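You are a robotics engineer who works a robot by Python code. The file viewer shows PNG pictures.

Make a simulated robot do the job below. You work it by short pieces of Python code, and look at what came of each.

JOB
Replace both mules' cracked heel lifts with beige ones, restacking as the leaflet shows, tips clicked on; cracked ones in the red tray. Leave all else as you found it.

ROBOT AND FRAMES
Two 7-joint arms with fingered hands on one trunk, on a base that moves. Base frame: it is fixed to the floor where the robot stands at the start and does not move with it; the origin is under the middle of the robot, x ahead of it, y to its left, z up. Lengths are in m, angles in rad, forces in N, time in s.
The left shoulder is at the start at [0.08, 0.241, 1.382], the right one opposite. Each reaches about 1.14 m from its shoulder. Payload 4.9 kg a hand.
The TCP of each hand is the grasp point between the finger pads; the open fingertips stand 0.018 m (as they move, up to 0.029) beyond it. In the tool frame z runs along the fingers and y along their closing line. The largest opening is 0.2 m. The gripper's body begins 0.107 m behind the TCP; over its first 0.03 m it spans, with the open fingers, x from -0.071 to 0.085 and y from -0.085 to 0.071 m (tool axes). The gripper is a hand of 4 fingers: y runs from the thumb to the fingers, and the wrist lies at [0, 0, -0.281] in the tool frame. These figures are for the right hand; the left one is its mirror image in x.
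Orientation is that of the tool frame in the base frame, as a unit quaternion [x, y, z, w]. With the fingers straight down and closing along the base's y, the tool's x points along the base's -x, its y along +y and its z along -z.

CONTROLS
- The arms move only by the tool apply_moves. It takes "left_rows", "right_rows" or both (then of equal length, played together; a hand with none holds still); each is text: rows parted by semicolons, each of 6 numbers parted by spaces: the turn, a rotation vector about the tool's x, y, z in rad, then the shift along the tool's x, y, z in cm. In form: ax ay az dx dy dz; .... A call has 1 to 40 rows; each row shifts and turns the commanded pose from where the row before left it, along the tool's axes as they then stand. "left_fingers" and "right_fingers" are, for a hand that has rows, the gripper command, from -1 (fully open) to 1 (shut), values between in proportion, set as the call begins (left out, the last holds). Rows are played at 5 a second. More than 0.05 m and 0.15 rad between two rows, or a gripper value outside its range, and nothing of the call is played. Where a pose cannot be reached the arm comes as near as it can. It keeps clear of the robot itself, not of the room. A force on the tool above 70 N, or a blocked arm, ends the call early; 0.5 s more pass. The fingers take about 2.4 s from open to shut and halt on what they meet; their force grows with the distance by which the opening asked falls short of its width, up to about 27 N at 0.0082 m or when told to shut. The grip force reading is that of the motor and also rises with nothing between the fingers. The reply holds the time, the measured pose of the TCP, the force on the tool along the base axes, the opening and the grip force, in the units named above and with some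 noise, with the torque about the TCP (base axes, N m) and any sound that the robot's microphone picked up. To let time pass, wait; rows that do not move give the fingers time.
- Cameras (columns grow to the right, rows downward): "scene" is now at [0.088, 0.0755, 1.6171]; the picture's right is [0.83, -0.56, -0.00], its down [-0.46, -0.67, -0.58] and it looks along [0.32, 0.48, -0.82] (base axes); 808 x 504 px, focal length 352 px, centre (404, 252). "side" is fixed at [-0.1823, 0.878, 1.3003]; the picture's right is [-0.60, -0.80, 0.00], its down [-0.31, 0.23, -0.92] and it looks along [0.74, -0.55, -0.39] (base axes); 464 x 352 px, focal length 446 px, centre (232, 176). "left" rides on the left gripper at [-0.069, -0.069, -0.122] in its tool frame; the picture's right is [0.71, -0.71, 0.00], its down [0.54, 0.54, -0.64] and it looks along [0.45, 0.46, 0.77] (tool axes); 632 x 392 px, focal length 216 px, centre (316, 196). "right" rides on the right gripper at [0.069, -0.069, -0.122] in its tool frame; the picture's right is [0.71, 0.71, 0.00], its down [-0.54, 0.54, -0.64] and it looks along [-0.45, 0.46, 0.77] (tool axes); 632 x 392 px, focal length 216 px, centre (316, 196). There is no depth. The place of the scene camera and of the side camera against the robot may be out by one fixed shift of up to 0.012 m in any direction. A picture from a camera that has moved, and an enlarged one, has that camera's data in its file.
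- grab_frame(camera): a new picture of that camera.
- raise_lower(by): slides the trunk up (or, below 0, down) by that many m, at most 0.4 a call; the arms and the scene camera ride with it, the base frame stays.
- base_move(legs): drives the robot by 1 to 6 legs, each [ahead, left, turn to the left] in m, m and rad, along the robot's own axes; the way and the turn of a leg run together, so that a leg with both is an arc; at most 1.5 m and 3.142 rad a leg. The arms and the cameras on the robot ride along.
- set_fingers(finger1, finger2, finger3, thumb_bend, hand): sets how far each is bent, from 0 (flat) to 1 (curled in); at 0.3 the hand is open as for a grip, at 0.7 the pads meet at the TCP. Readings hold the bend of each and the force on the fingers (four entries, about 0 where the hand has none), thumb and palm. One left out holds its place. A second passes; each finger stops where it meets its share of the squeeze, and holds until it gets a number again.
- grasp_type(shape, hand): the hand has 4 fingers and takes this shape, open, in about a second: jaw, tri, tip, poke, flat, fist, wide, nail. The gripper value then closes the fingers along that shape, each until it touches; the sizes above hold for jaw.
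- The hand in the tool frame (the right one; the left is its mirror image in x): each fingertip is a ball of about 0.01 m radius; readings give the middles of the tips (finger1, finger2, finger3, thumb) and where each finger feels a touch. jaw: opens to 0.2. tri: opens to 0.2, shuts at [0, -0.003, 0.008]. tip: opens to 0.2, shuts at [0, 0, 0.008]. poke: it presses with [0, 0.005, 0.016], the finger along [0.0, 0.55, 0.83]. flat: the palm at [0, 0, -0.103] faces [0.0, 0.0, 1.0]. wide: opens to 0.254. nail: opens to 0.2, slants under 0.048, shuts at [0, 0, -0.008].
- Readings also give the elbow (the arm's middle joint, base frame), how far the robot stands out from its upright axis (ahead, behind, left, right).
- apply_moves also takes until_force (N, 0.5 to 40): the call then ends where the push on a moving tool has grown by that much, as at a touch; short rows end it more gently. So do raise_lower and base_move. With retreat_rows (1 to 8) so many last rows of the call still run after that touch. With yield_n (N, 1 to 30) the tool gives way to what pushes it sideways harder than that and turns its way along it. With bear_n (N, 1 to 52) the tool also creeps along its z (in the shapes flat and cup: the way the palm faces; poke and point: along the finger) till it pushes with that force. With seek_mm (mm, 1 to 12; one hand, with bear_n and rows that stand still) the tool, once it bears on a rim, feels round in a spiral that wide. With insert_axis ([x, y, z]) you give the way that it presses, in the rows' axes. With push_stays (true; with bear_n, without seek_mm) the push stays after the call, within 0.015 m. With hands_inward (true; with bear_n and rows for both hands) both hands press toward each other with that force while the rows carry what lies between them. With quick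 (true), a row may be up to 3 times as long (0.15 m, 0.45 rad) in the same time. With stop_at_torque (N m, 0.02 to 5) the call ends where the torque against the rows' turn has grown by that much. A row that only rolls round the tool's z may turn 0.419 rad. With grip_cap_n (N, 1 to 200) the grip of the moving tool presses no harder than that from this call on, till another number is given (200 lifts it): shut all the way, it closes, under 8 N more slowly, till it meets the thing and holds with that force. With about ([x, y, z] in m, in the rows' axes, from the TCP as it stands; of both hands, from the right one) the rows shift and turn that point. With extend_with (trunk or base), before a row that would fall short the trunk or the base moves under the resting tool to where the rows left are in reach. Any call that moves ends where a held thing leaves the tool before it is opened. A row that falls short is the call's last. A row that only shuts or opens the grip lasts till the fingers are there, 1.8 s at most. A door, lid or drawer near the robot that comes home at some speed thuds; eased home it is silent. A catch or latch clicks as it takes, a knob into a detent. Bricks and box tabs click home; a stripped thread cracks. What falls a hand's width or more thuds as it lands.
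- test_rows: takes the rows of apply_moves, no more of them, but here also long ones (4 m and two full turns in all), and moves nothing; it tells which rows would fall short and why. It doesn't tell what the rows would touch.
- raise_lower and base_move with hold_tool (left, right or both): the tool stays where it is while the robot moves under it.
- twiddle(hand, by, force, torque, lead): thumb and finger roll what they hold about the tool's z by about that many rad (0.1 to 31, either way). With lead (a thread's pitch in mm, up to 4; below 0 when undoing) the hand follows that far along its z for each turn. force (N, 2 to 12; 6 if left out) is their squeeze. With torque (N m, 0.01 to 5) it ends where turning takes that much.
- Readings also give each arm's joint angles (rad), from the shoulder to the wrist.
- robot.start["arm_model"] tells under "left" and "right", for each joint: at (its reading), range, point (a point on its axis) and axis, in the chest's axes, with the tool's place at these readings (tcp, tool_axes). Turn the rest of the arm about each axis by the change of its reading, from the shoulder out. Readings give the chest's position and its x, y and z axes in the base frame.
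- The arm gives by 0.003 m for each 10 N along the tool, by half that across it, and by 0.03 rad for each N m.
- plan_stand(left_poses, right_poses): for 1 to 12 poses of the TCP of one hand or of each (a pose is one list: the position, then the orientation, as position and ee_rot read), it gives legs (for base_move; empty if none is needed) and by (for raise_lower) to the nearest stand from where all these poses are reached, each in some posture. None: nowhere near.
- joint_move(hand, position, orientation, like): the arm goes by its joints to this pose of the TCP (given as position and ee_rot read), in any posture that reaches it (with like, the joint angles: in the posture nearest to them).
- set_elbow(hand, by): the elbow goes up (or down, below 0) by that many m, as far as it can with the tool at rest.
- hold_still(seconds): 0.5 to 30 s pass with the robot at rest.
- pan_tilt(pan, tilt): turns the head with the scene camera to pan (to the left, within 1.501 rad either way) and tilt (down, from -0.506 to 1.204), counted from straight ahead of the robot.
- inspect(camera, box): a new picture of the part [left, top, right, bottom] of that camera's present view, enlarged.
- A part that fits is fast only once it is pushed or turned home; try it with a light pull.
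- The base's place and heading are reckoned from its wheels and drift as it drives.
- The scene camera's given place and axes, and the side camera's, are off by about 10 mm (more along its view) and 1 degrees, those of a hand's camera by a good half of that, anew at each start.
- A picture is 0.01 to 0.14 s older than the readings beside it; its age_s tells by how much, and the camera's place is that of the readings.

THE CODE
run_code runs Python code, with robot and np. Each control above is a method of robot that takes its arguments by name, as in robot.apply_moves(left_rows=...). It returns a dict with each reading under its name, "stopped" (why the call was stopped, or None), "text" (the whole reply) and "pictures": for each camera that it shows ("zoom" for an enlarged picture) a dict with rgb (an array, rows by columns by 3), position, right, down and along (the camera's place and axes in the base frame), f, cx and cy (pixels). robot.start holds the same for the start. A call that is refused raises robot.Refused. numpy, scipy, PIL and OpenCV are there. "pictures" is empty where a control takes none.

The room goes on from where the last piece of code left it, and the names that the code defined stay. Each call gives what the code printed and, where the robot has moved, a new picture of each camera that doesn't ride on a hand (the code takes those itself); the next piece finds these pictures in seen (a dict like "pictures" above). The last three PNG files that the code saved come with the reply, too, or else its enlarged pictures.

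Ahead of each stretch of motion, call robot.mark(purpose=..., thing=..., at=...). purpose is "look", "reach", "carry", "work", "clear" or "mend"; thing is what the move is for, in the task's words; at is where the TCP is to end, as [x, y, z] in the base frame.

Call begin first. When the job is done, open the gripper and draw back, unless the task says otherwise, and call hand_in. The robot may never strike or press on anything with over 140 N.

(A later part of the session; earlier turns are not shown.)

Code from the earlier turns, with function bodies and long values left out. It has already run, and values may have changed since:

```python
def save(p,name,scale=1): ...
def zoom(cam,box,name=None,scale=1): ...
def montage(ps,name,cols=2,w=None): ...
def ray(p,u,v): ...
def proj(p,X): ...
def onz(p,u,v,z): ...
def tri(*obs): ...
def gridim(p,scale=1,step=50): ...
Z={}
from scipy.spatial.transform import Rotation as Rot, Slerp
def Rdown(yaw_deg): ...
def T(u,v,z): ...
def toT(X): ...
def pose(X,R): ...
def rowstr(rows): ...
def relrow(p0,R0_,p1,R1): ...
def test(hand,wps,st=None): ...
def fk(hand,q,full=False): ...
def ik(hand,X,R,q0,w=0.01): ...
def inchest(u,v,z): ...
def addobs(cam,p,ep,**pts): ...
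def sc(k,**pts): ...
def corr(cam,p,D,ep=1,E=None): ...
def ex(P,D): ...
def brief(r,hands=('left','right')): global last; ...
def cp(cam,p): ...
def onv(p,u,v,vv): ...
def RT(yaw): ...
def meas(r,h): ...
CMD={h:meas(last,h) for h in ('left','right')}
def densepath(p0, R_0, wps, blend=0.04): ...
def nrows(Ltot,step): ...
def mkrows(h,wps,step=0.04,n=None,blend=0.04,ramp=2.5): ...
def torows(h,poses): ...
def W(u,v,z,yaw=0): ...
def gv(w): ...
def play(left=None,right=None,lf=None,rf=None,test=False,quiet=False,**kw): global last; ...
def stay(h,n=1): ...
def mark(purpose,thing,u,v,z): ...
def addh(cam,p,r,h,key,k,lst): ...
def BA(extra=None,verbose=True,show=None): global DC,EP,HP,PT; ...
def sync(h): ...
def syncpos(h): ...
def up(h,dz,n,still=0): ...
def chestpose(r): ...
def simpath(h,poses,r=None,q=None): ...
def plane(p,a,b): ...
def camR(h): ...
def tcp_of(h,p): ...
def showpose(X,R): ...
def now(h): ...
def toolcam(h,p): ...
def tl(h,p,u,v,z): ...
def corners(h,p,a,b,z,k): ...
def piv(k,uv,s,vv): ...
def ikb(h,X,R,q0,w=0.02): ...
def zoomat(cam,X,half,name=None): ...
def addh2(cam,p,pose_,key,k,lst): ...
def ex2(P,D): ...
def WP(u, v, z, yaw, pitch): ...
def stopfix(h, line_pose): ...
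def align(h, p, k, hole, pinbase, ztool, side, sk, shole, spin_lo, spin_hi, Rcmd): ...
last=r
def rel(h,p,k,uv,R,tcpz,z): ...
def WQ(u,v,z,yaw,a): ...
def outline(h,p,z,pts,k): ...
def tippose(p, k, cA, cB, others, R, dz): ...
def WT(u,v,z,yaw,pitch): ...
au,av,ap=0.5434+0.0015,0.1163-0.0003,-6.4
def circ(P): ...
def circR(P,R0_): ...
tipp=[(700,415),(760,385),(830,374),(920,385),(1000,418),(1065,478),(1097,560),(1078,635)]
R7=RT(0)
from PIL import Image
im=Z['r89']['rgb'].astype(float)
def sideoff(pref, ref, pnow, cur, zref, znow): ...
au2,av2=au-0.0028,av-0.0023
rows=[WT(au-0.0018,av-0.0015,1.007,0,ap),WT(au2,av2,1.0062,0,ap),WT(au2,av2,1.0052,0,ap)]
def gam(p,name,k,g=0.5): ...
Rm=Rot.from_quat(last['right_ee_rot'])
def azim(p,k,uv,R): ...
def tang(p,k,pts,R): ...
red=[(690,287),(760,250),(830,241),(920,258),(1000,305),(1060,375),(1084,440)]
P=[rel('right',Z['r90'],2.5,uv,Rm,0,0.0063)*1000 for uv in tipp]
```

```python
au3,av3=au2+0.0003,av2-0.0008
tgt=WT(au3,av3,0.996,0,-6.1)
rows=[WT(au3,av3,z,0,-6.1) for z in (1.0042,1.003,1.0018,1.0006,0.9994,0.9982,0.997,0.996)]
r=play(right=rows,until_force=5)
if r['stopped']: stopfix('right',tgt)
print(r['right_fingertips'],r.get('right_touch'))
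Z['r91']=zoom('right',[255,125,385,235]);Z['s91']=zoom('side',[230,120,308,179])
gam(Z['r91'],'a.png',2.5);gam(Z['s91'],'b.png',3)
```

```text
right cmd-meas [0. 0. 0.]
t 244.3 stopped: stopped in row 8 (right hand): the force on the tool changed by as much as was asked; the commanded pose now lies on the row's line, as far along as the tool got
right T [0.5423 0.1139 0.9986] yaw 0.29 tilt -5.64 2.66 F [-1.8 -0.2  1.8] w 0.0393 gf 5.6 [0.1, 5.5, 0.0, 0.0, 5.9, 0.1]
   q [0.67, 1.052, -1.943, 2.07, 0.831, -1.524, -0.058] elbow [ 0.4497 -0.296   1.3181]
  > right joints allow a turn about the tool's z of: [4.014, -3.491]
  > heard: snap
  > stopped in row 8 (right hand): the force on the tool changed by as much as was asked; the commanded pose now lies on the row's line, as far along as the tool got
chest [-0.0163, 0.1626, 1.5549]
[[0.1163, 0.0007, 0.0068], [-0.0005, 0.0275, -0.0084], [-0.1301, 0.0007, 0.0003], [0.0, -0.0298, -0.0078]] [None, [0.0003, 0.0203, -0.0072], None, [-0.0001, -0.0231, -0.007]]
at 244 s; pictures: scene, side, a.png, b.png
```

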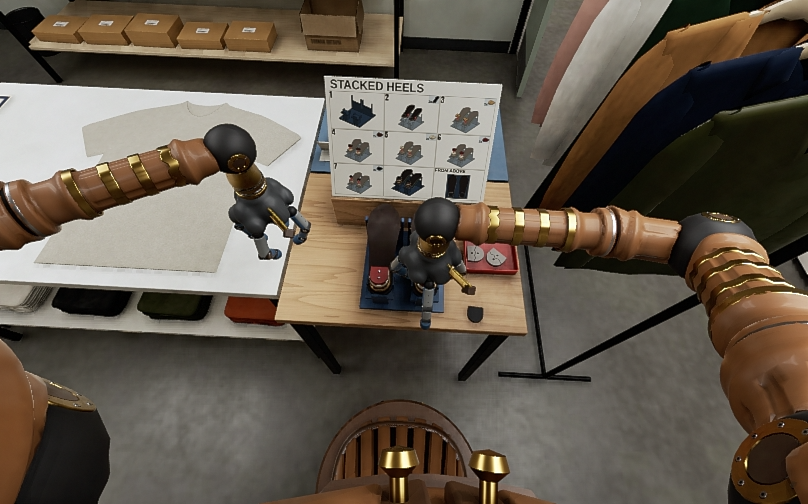

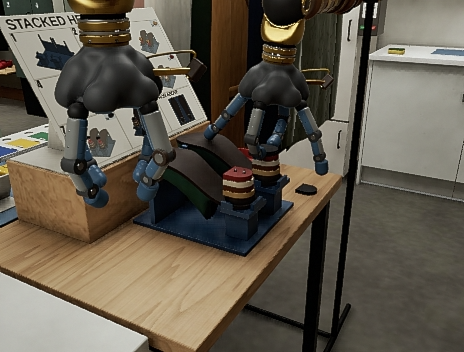

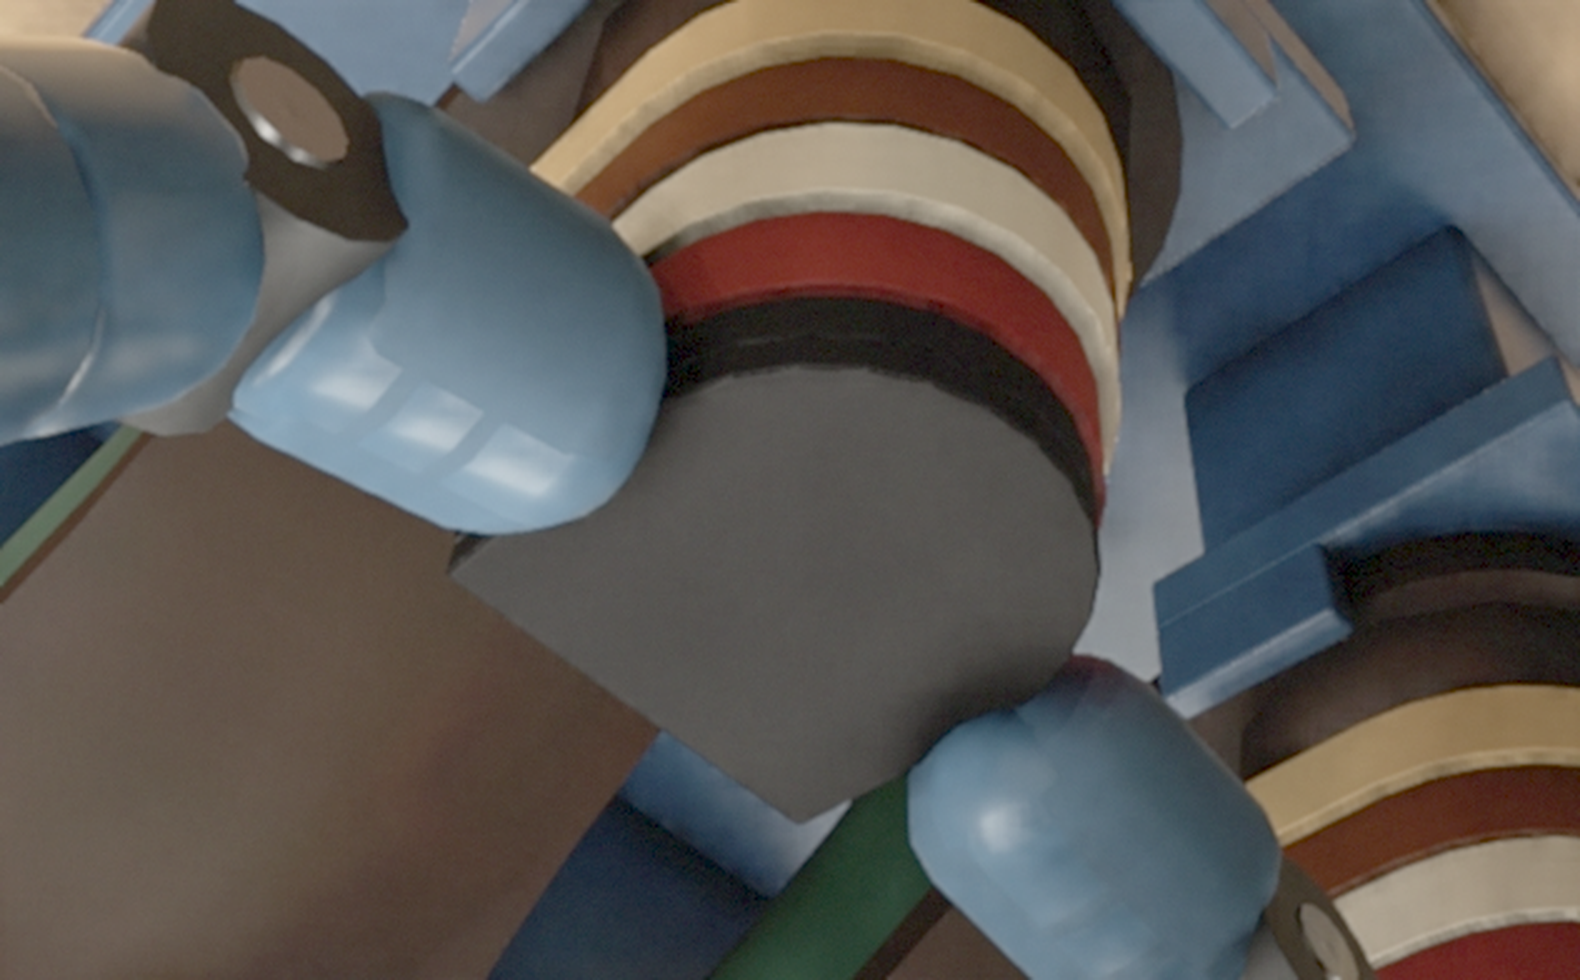

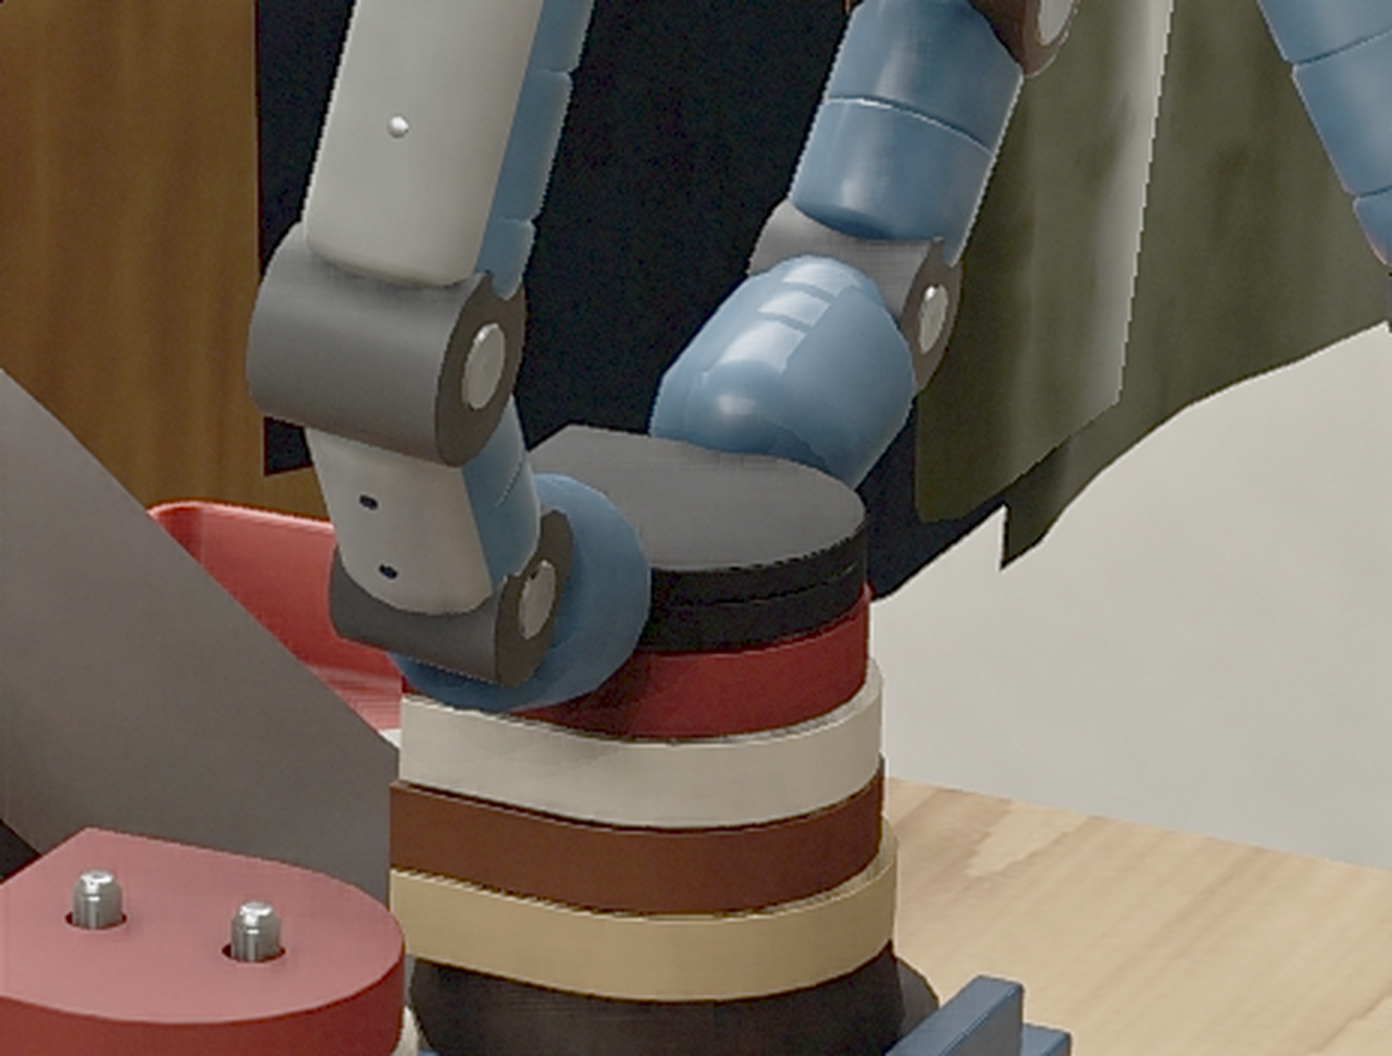

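```python
sideoff(Z['s4'],(309,165),Z['s91'],(865/3,512/3),1.0035,0);sideoff(Z['s4'],(214,137.5),Z['s91'],(573/3,425/3),1.0035,0)
mark('work',"right mule's tip",au3,av3,0.997)
z0=toT(CMD['right'][0])[2];print(z0)
r=play(right=[WT(au3-0.0004,av3,z,0,-6.1) for z in (z0-0.0008,z0-0.0016,z0-0.0016,z0-0.0016)],quiet=True)
print('press',toT(r['right_mean force']).round(2),toT(r['right_position']).round(4),r['right_finger forces'],[l for l in r['text'].split('\n') if 'heard' in l])
r=play(right=[WT(au3-0.0004,av3,z,0,-6.1) for z in (z0-0.0006,z0+0.0003,z0+0.001,z0+0.0016,z0+0.0016,z0+0.0016)],quiet=True)
print('pull',toT(r['right_mean force']).round(2),toT(r['right_position']).round(4),r['right_finger forces'],[l for l in r['text'].split('\n') if 'heard' in l])
print(r['right_fingertips'],r.get('right_touch'))
Z['s92']=zoom('side',[230,120,308,179]);gam(Z['s92'],'b.png',3)
```

```text
n(u,v) [-0.925 -0.38 ] offset along n mm 0.26 height over seat -0.0
n(u,v) [-0.91  -0.415] offset along n mm 0.47 height over seat 0.2
0.9986
press [-1.79 -0.62  3.68] [0.5419 0.1139 0.9969] [0.0, 6.3, 0.0, 0.0, 6.5, 0.0] []
pull [-0.55 -1.67  0.46] [0.5419 0.1151 0.9972] [0.1, 4.3, 0.0, 0.0, 6.1, 0.1] []
[[0.1163, 0.0007, 0.0068], [-0.0005, 0.0275, -0.0084], [-0.1301, 0.0007, 0.0003], [0.0, -0.0316, -0.0082]] [None, [0.0014, 0.0198, -0.0055], None, [0.0003, -0.0239, -0.0062]]
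at 247 s; pictures: scene, side, b.png
```

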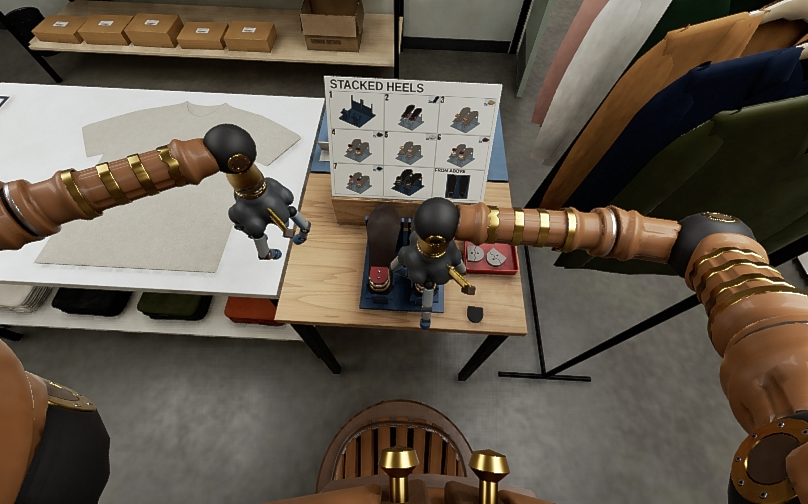

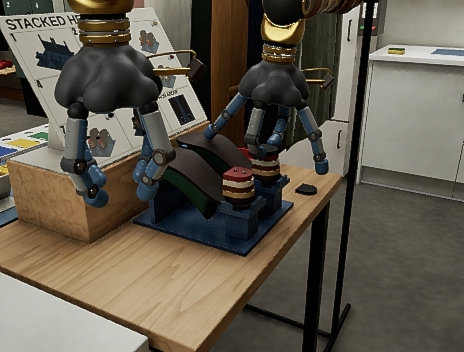

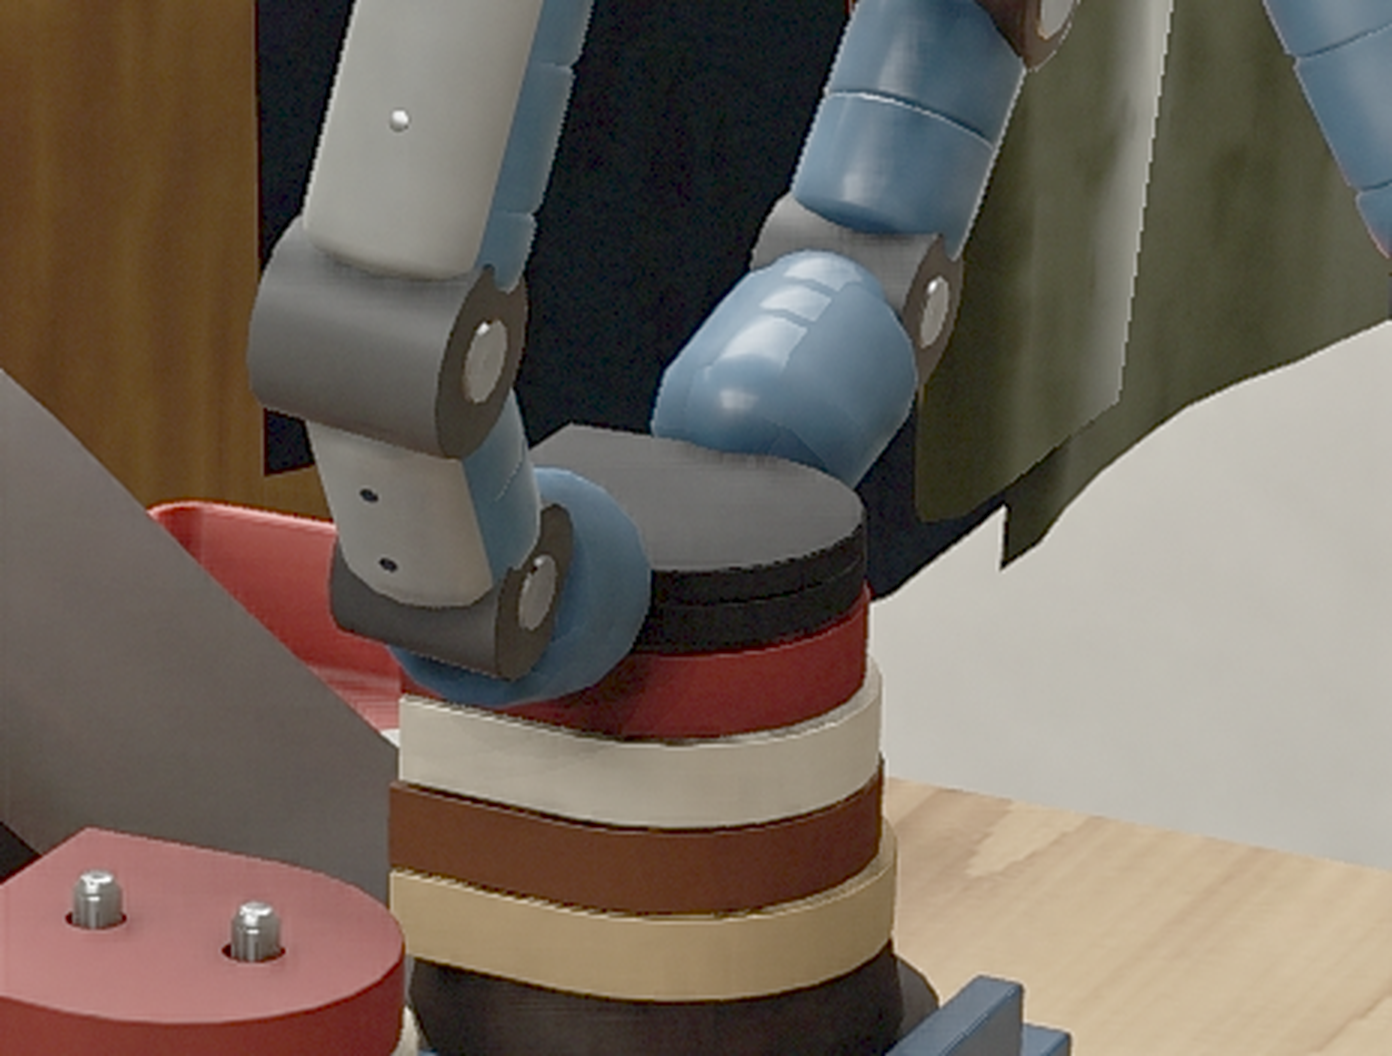

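```python
r=play(right=[WT(au3-0.0004,av3-0.0004,z,0,-6.1) for z in (z0+0.0024,z0+0.0032,z0+0.0032,z0+0.0032)],quiet=True)
print('pull',toT(r['right_mean force']).round(2),toT(r['right_position']).round(4),r['right_finger forces'],[l for l in r['text'].split('\n') if 'heard' in l],r['stopped'])
print(r['right_fingertips'],r.get('right_touch'))
Z['s93']=zoom('side',[230,120,308,179]);gam(Z['s93'],'b.png',3)
```

```text
pull [-0.76 -0.81 -0.55] [0.542  0.1138 0.9991] [0.0, 4.2, 0.0, 0.0, 4.5, 0.0] [] None
[[0.1163, 0.0007, 0.0068], [-0.0006, 0.0274, -0.008], [-0.1301, 0.0007, 0.0003], [0.0, -0.0301, -0.0075]] [None, [0.0009, 0.0189, -0.0053], None, [0.0005, -0.0236, -0.0059]]
at 248 s; pictures: scene, side, b.png
```

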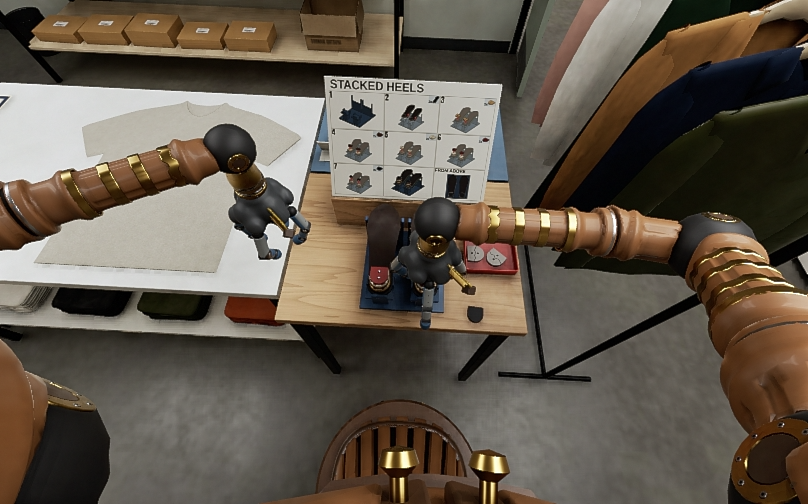

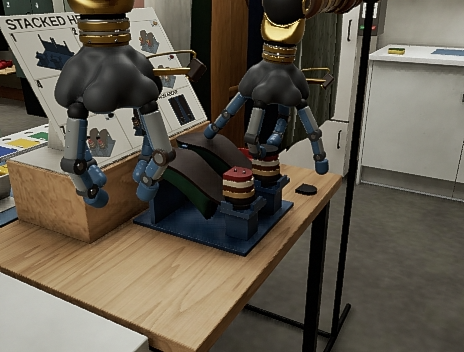

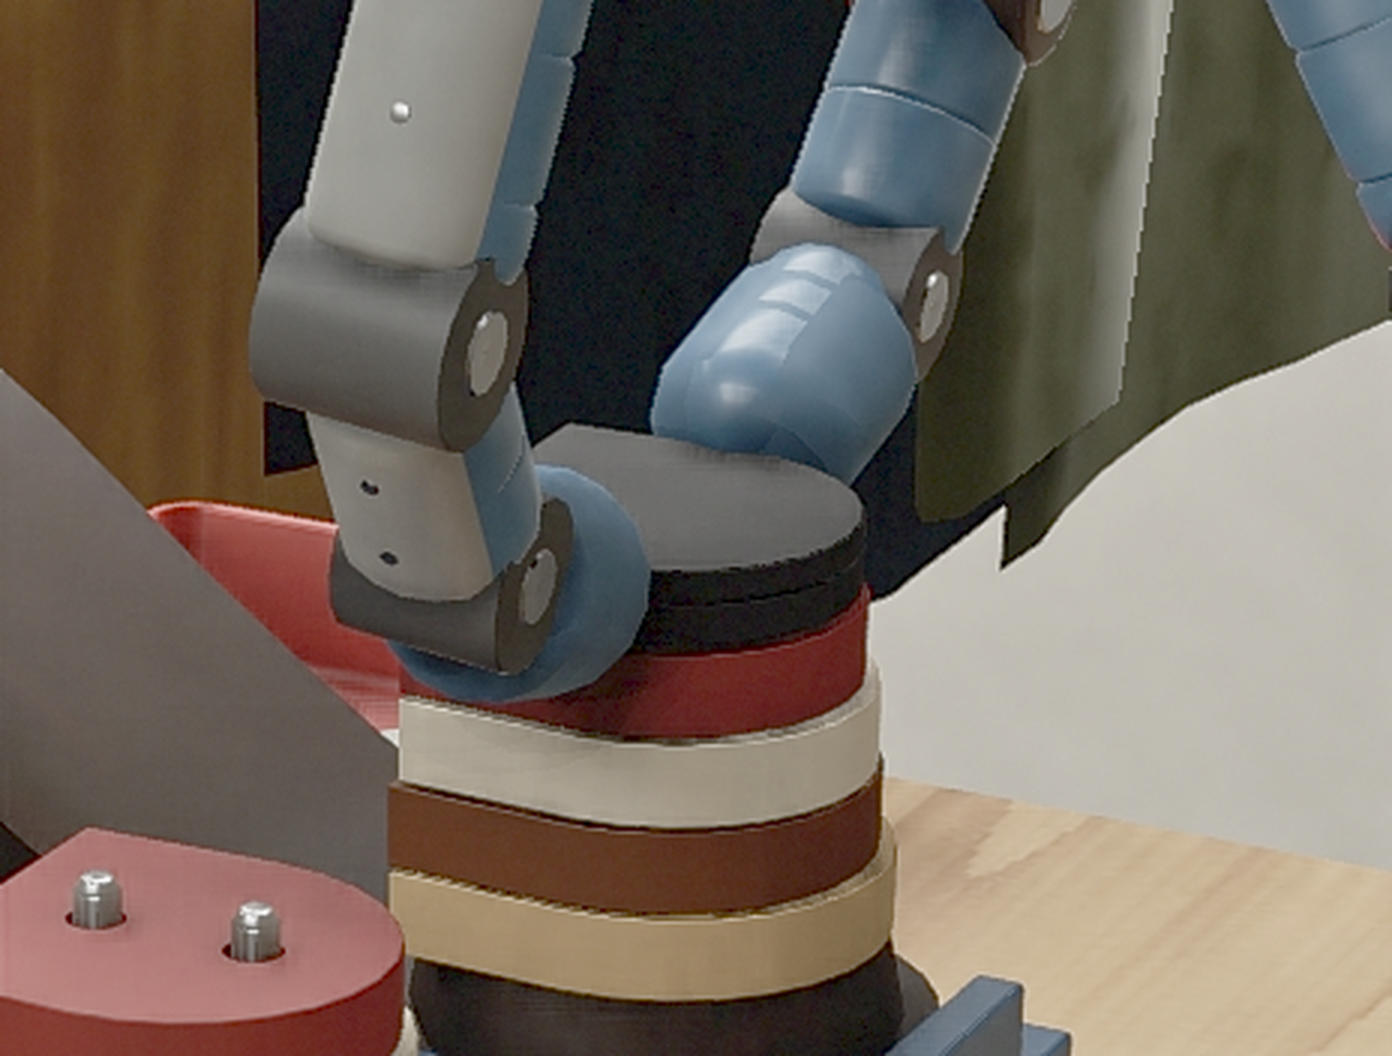

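```python
for k,a,b in [('r82',(900,402),(1008,540)),('r84',(972,372),(1096,522)),('r86',(1020,412),(1158,561)),('r88',(983,252),(1106,398))]:
    q=cp('right',Z[k]);A,B=toT(onz(q,a[0]/2,a[1]/2,0.8688)),toT(onz(q,b[0]/2,b[1]/2,0.8688));d=B-A
    print(k,'mid',((A+B)/2).round(4),'len %.1f'%(np.linalg.norm(d)*1000),'cw %.2f'%np.degrees(np.arctan2(d[0],d[1])))
for k,a,b in [('r82',(449,340),(612,485)),('r84',(452,315),(641,466))]:
    q=cp('right',Z[k]);A,B=toT(onz(q,a[0]/2,a[1]/2,0.8688)),toT(onz(q,b[0]/2,b[1]/2,0.8688));d=B-A
    print('first tip',k,'mid',((A+B)/2).round(4),'len %.1f'%(np.linalg.norm(d)*1000),'cw %.2f'%np.degrees(np.arctan2(d[0],d[1])))
qc=cp('scene',Z['c83'])
A,B=toT(onz(qc,1465/2,946/2,0.8688)),toT(onz(qc,1340/2,930/2,0.8688));d=B-A;print('scene',((A+B)/2).round(4),np.degrees(np.arctan2(d[0],d[1])))
q=cp('right',Z['r88'])
for pt in [(680,728),(400,568),(150,440)]: print('rim',toT(onz(q,pt[0]/2,pt[1]/2,0.884)).round(4))
def WN(u,v,z,yaw,pitch):
    # (u,v,z) of the point between the nails' tips; tilt about the pinch axis
    R=RT(yaw)*Rot.from_rotvec([0,np.radians(pitch),0]);return (T(u,v,z)-R.apply([0,0,-0.007]),R)
print((WN(0,0,0,0,-6)[1]*WP(0,0,0,0,-6)[1].inv()).magnitude())
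p,R=WN(0.4975,-0.030,0.870,-5,-15)
for t in [(-0.146,0,-0.013),(-0.1356,0,-0.0035),(-0.13,0,0.0003),(-0.116,0,0.007),(0.146,0,-0.013),(0.116,0,0.007)]: print(t,toT(p+R.apply(t)).round(4))
rows=mkrows('right',[WT(au3,av3,1.032,0,-6.1),WN(0.505,-0.02,1.03,-4,-12),WN(0.4975,-0.030,0.97,-5,-15),WN(0.4975,-0.030,0.893,-5,-15)],step=0.035,blend=0.025)
print(len(rows),play(right=rows,test=True))
```

```text
r82 mid [ 0.5167 -0.0318  0.8688] len 39.3 cw 5.56
r84 mid [ 0.5167 -0.0338  0.8688] len 40.4 cw 5.91
r86 mid [ 0.5148 -0.0354  0.8688] len 39.7 cw 5.52
r88 mid [ 0.5147 -0.032   0.8688] len 39.9 cw 5.77
first tip r82 mid [ 0.5612 -0.0945  0.8688] len 40.0 cw 2.66
first tip r84 mid [ 0.5618 -0.0958  0.8688] len 40.1 cw 2.67
scene [ 0.5206 -0.0345  0.8688] 4.569009959889865
rim [ 0.6267 -0.0022  0.884 ]
rim [ 0.6243 -0.0763  0.884 ]
rim [ 0.6261 -0.1258  0.884 ]
1.3465075145383691e-17
(-0.146, 0, -0.013) [ 0.6364 -0.0422  0.9136]
(-0.1356, 0, -0.0035) [ 0.6289 -0.0415  0.9017]
(-0.13, 0, 0.0003) [ 0.6245 -0.0411  0.8966]
(-0.116, 0, 0.007) [ 0.6127 -0.0401  0.8865]
(0.146, 0, -0.013) [ 0.3555 -0.0176  0.838 ]
(0.116, 0, 0.007) [ 0.3895 -0.0206  0.8265]
11 every row is in reach
right fingertips at the last pose, as now bent (base frame): [[0.362, 0.144, 0.848], [0.455, 0.206, 0.892], [0.584, 0.223, 0.918], [0.474, 0.152, 0.892]]
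at 248 s; pictures: scene, side
```

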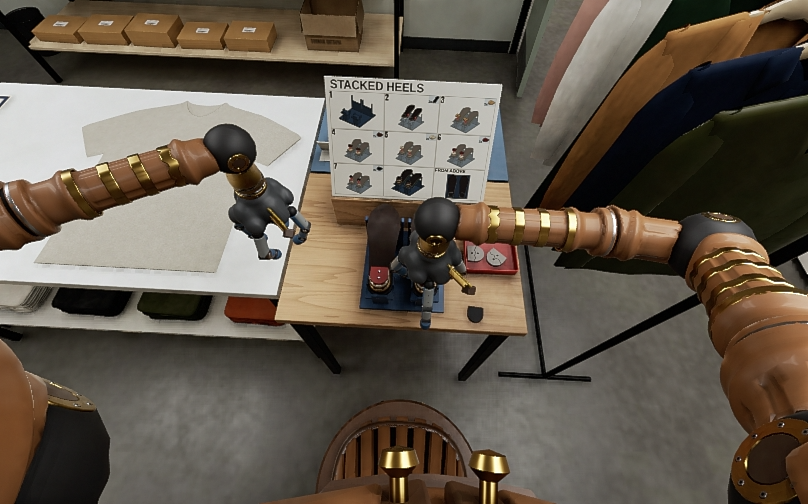

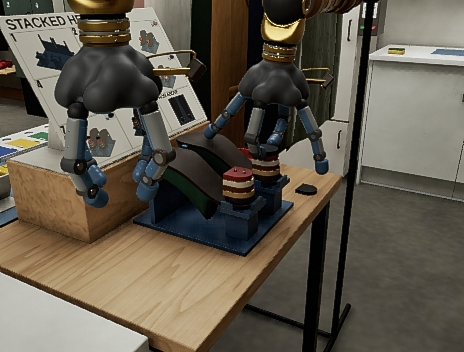

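```python
mark('clear',"right mule's tip",au3,av3,1.03)
r=play(right=stay('right',3),rf=gv(0.048),grip_cap_n=10,quiet=True)
print(r['right_fingertips'],r.get('right_touch'),[l for l in r['text'].split('\n') if 'heard' in l])
if not r.get('right_touch'):
    su,sv_,sy,sp=0.4978,-0.0317,-5.5,-17
    mark('reach',"left mule's tip",su,sv_,0.863)
    pc=toT(CMD['right'][0])
    rows=mkrows('right',[WT(pc[0],pc[1],1.034,0,-6.5),WN(0.505,-0.022,1.035,-4,-13),WN(su,sv_,0.97,sy,sp),WN(su,sv_,0.895,sy,sp)],step=0.032,blend=0.022)
    r=play(right=rows)
    print(r['right_fingertips'],r.get('right_touch'))
    Z['r94']=zoom('right',[235,110,405,250]);gam(Z['r94'],'a.png',2,0.6)
    Z['s94']=zoom('side',[235,130,345,213]);gam(Z['s94'],'b.png',2.5,0.6)
```

```text
[[0.1435, -0.0004, -0.0103], [0.0, 0.0339, -0.0081], [-0.1408, 0.0, -0.0091], [-0.0002, -0.0337, -0.0073]] None []
right cmd-meas [ 0.668  -0.3372  0.4059]
t 252.0 stopped: None
right T [ 0.4992 -0.0316  0.8879] yaw -4.61 tilt -15.98 5.54 F [-0.4 -0.  -1.3] w 0.0482 gf 0.1 [0.0, 0.0, 0.0, 0.1, 0.0, 0.0]
   q [1.075, 1.042, -2.389, 2.114, 0.351, -1.283, 0.021] elbow [ 0.3262 -0.4017  1.3048]
  > right joints allow a turn about the tool's z of: [3.665, -3.491]
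chest [-0.0168, 0.1611, 1.5543]
[[0.1442, -0.0002, -0.0108], [0.0, 0.0339, -0.0081], [-0.1461, 0.0001, -0.013], [-0.0002, -0.0337, -0.0073]] None
at 252 s; pictures: scene, side, a.png, b.png
```

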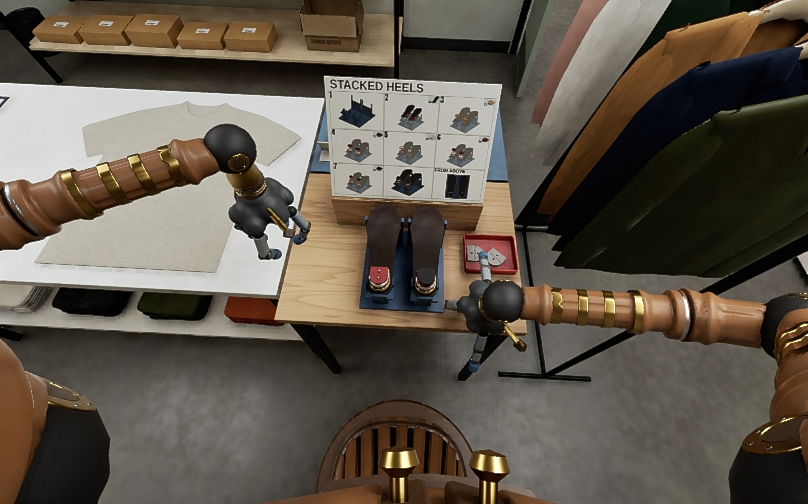

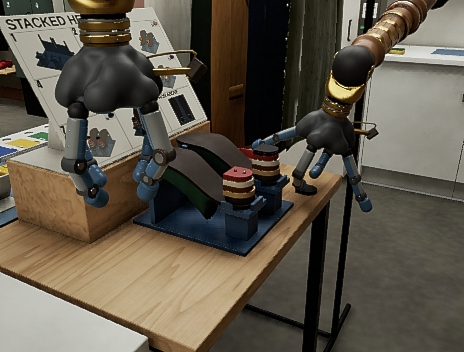

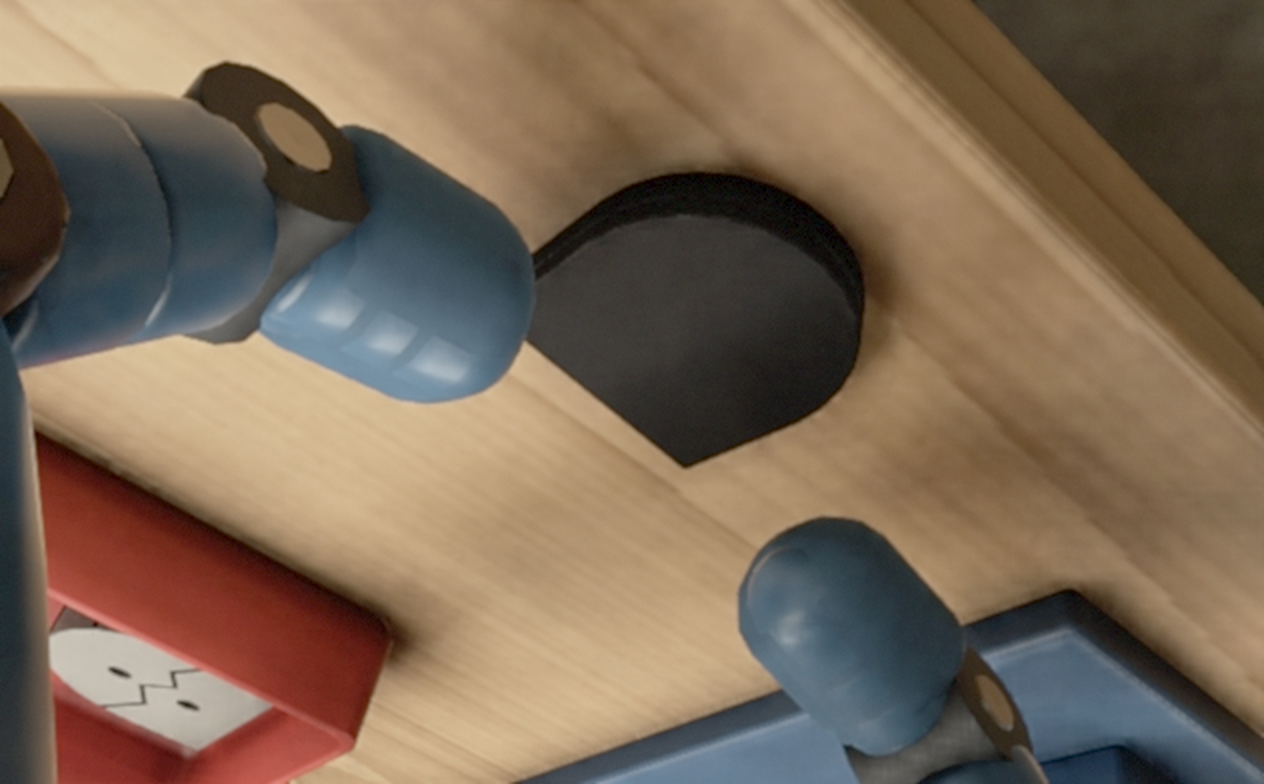

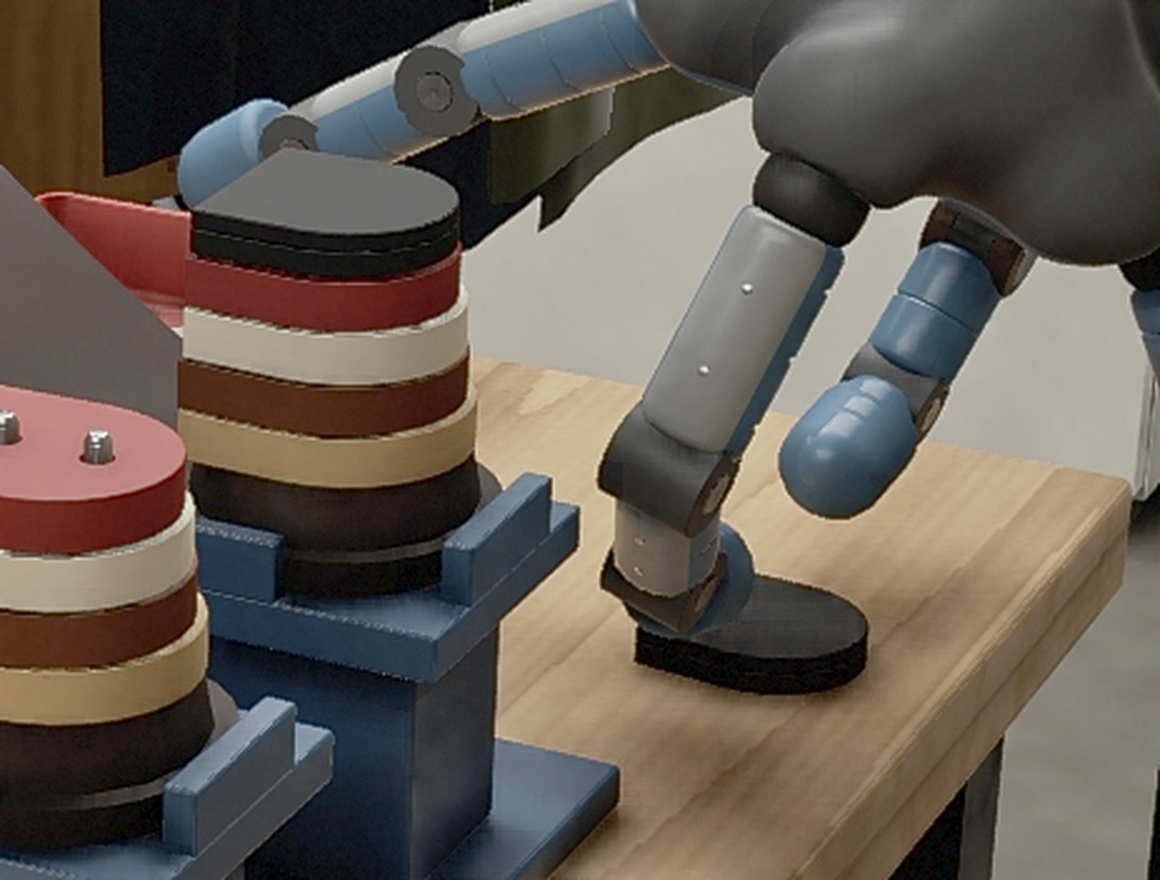

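```python
Rm=Rot.from_quat(last['right_ee_rot'])
pts=np.array([rel('right',Z['r94'],2,uv,Rm,0.8879,0.8688) for uv in [(530,343),(686,467),(540,282),(600,236),(690,214),(780,233),(845,285),(858,345),(820,408)]])
Ry=Rot.from_rotvec([0,0,np.radians(5.5)])
fm=toT(Rm.apply([0,0,-0.0075]))
print((Ry.apply(pts-fm)*1000).round(1));d=pts[1]-pts[0];print('cw',np.degrees(np.arctan2(d[0],d[1])))
```

```text
[[ 19.4  -9.8 -26.3]
 [ 19.2  23.5 -26.3]
 [  9.  -16.9 -26.3]
 [ -3.9 -17.5 -26.3]
 [-16.  -13.  -26.3]
 [-23.2  -4.  -26.3]
 [-24.4   7.5 -26.3]
 [-19.3  17.  -26.3]
 [ -7.1  24.1 -26.3]]
cw 5.11751430442541
at 252 s; pictures: none, as the robot has not moved
```

```python
su2,sv2,sy=su+0.0002,sv_+0.0023,-5.2
tgt=WN(su2,sv2,0.866,sy,sp)
rows=mkrows('right',[WN(su2,sv2,0.885,sy,sp),tgt],step=0.005,blend=0.004)
r=play(right=rows,until_force=3)
if r['stopped']: stopfix('right',tgt)
print(r['right_fingertips'],r.get('right_touch'))
Z['r95']=zoom('right',[235,130,405,270]);gam(Z['r95'],'a.png',2,0.6)
Z['s95']=zoom('side',[275,158,345,211]);gam(Z['s95'],'b.png',2,0.6)
```

```text
right cmd-meas [0. 0. 0.]
t 254.0 stopped: stopped in row 8 (right hand): the force on the tool changed by as much as was asked; the commanded pose now lies on the row's line, as far along as the tool got
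right T [ 0.4988 -0.027   0.8629] yaw -4.62 tilt -15.87 5.52 F [-0.4 -0.2  1.4] w 0.0482 gf 0.2 [0.0, 0.9, 0.1, 0.0, 0.6, 0.0]
   q [1.065, 1.014, -2.405, 2.058, 0.33, -1.25, 0.021] elbow [ 0.3262 -0.391   1.2901]
  > right joints allow a turn about the tool's z of: [3.665, -3.491]
  > stopped in row 8 (right hand): the force on the tool changed by as much as was asked; the commanded pose now lies on the row's line, as far along as the tool got
chest [-0.0168, 0.1613, 1.5543]
[[0.1442, -0.0002, -0.0108], [0.0, 0.0339, -0.0081], [-0.1461, 0.0001, -0.013], [-0.0002, -0.0337, -0.0073]] [None, [0.0062, 0.027, 0.0011], None, [0.0066, -0.0274, 0.0006]]
at 254 s; pictures: scene, side, a.png, b.png
```

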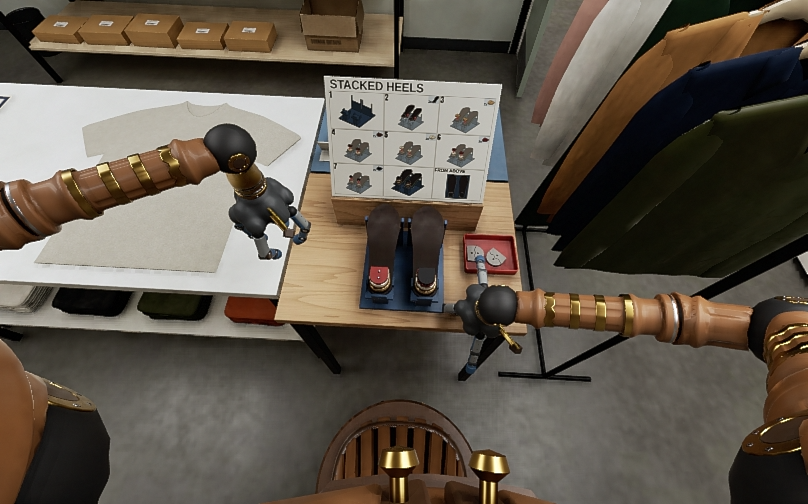

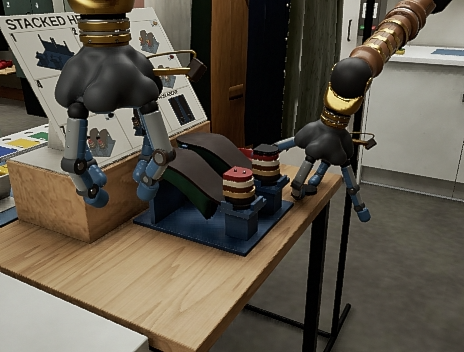

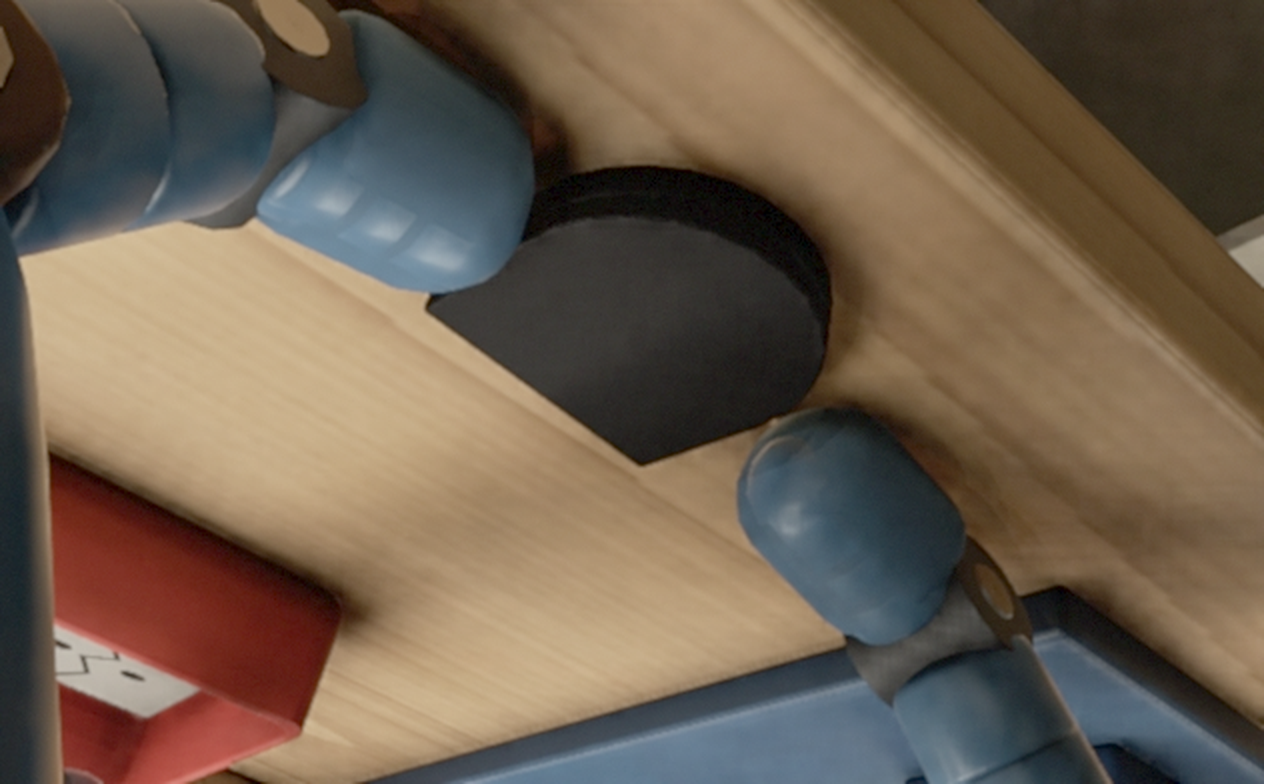

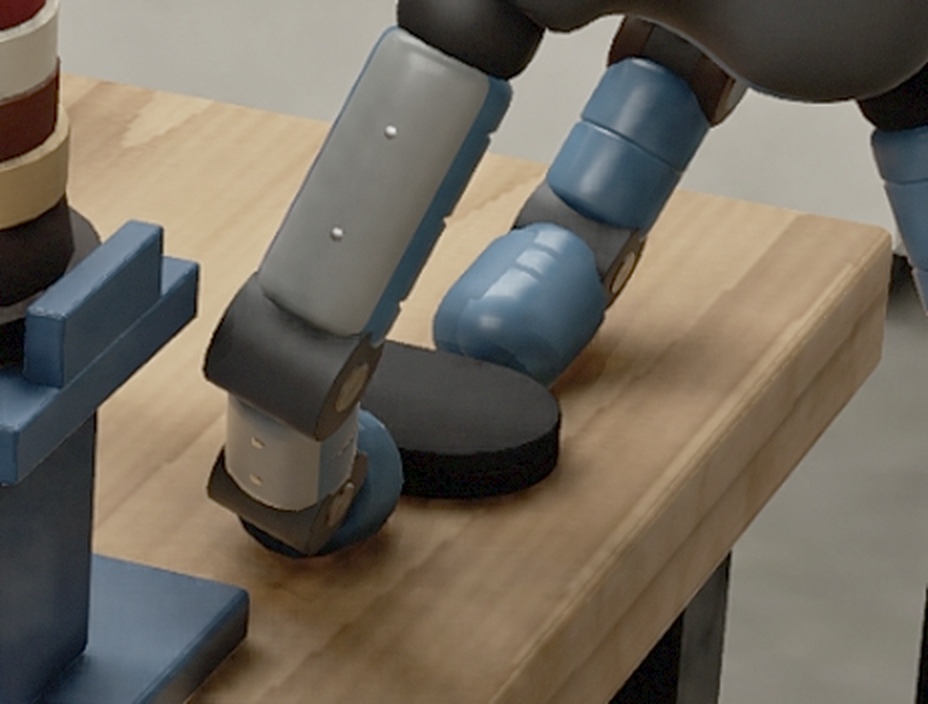

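```python
line=CMD['right']
r=play(right=stay('right',5),rf=1,bear_n=3,grip_cap_n=6)
stopfix('right',line)
print(r['right_fingertips'],r.get('right_touch'),r['right_bend'])
Z['r96']=zoom('right',[235,130,405,270]);gam(Z['r96'],'a.png',2,0.6)
Z['s96']=zoom('side',[275,158,345,211]);gam(Z['s96'],'b.png',2,0.6)
G96=(toT(r['right_position']),Rot.from_quat(r['right_ee_rot']))
```

```text
right cmd-meas [0. 0. 0.]
t 255.9 stopped: None
right T [ 0.4998 -0.0289  0.8628] yaw -4.56 tilt -16.41 5.74 F [0.4 0.4 2.8] w 0.0403 gf 6.2 [0.1, 4.2, 2.1, 0.0, 4.5, 0.0]
   q [1.065, 1.012, -2.409, 2.056, 0.321, -1.25, 0.024] elbow [ 0.3251 -0.3945  1.2922]
  > right joints allow a turn about the tool's z of: [3.665, -3.491]
chest [-0.017, 0.1611, 1.5543]
[[0.1242, -0.0006, 0.0028], [0.0006, 0.0291, -0.0092], [-0.1246, -0.0005, 0.001], [-0.0004, -0.0282, -0.0092]] [None, [0.0009, 0.0224, -0.0069], [-0.1224, -0.0001, 0.0083], [0.0014, -0.0207, -0.0071]] [0.18, 0.68, 0.2, 0.57]
at 256 s; pictures: scene, side, a.png, b.png
```

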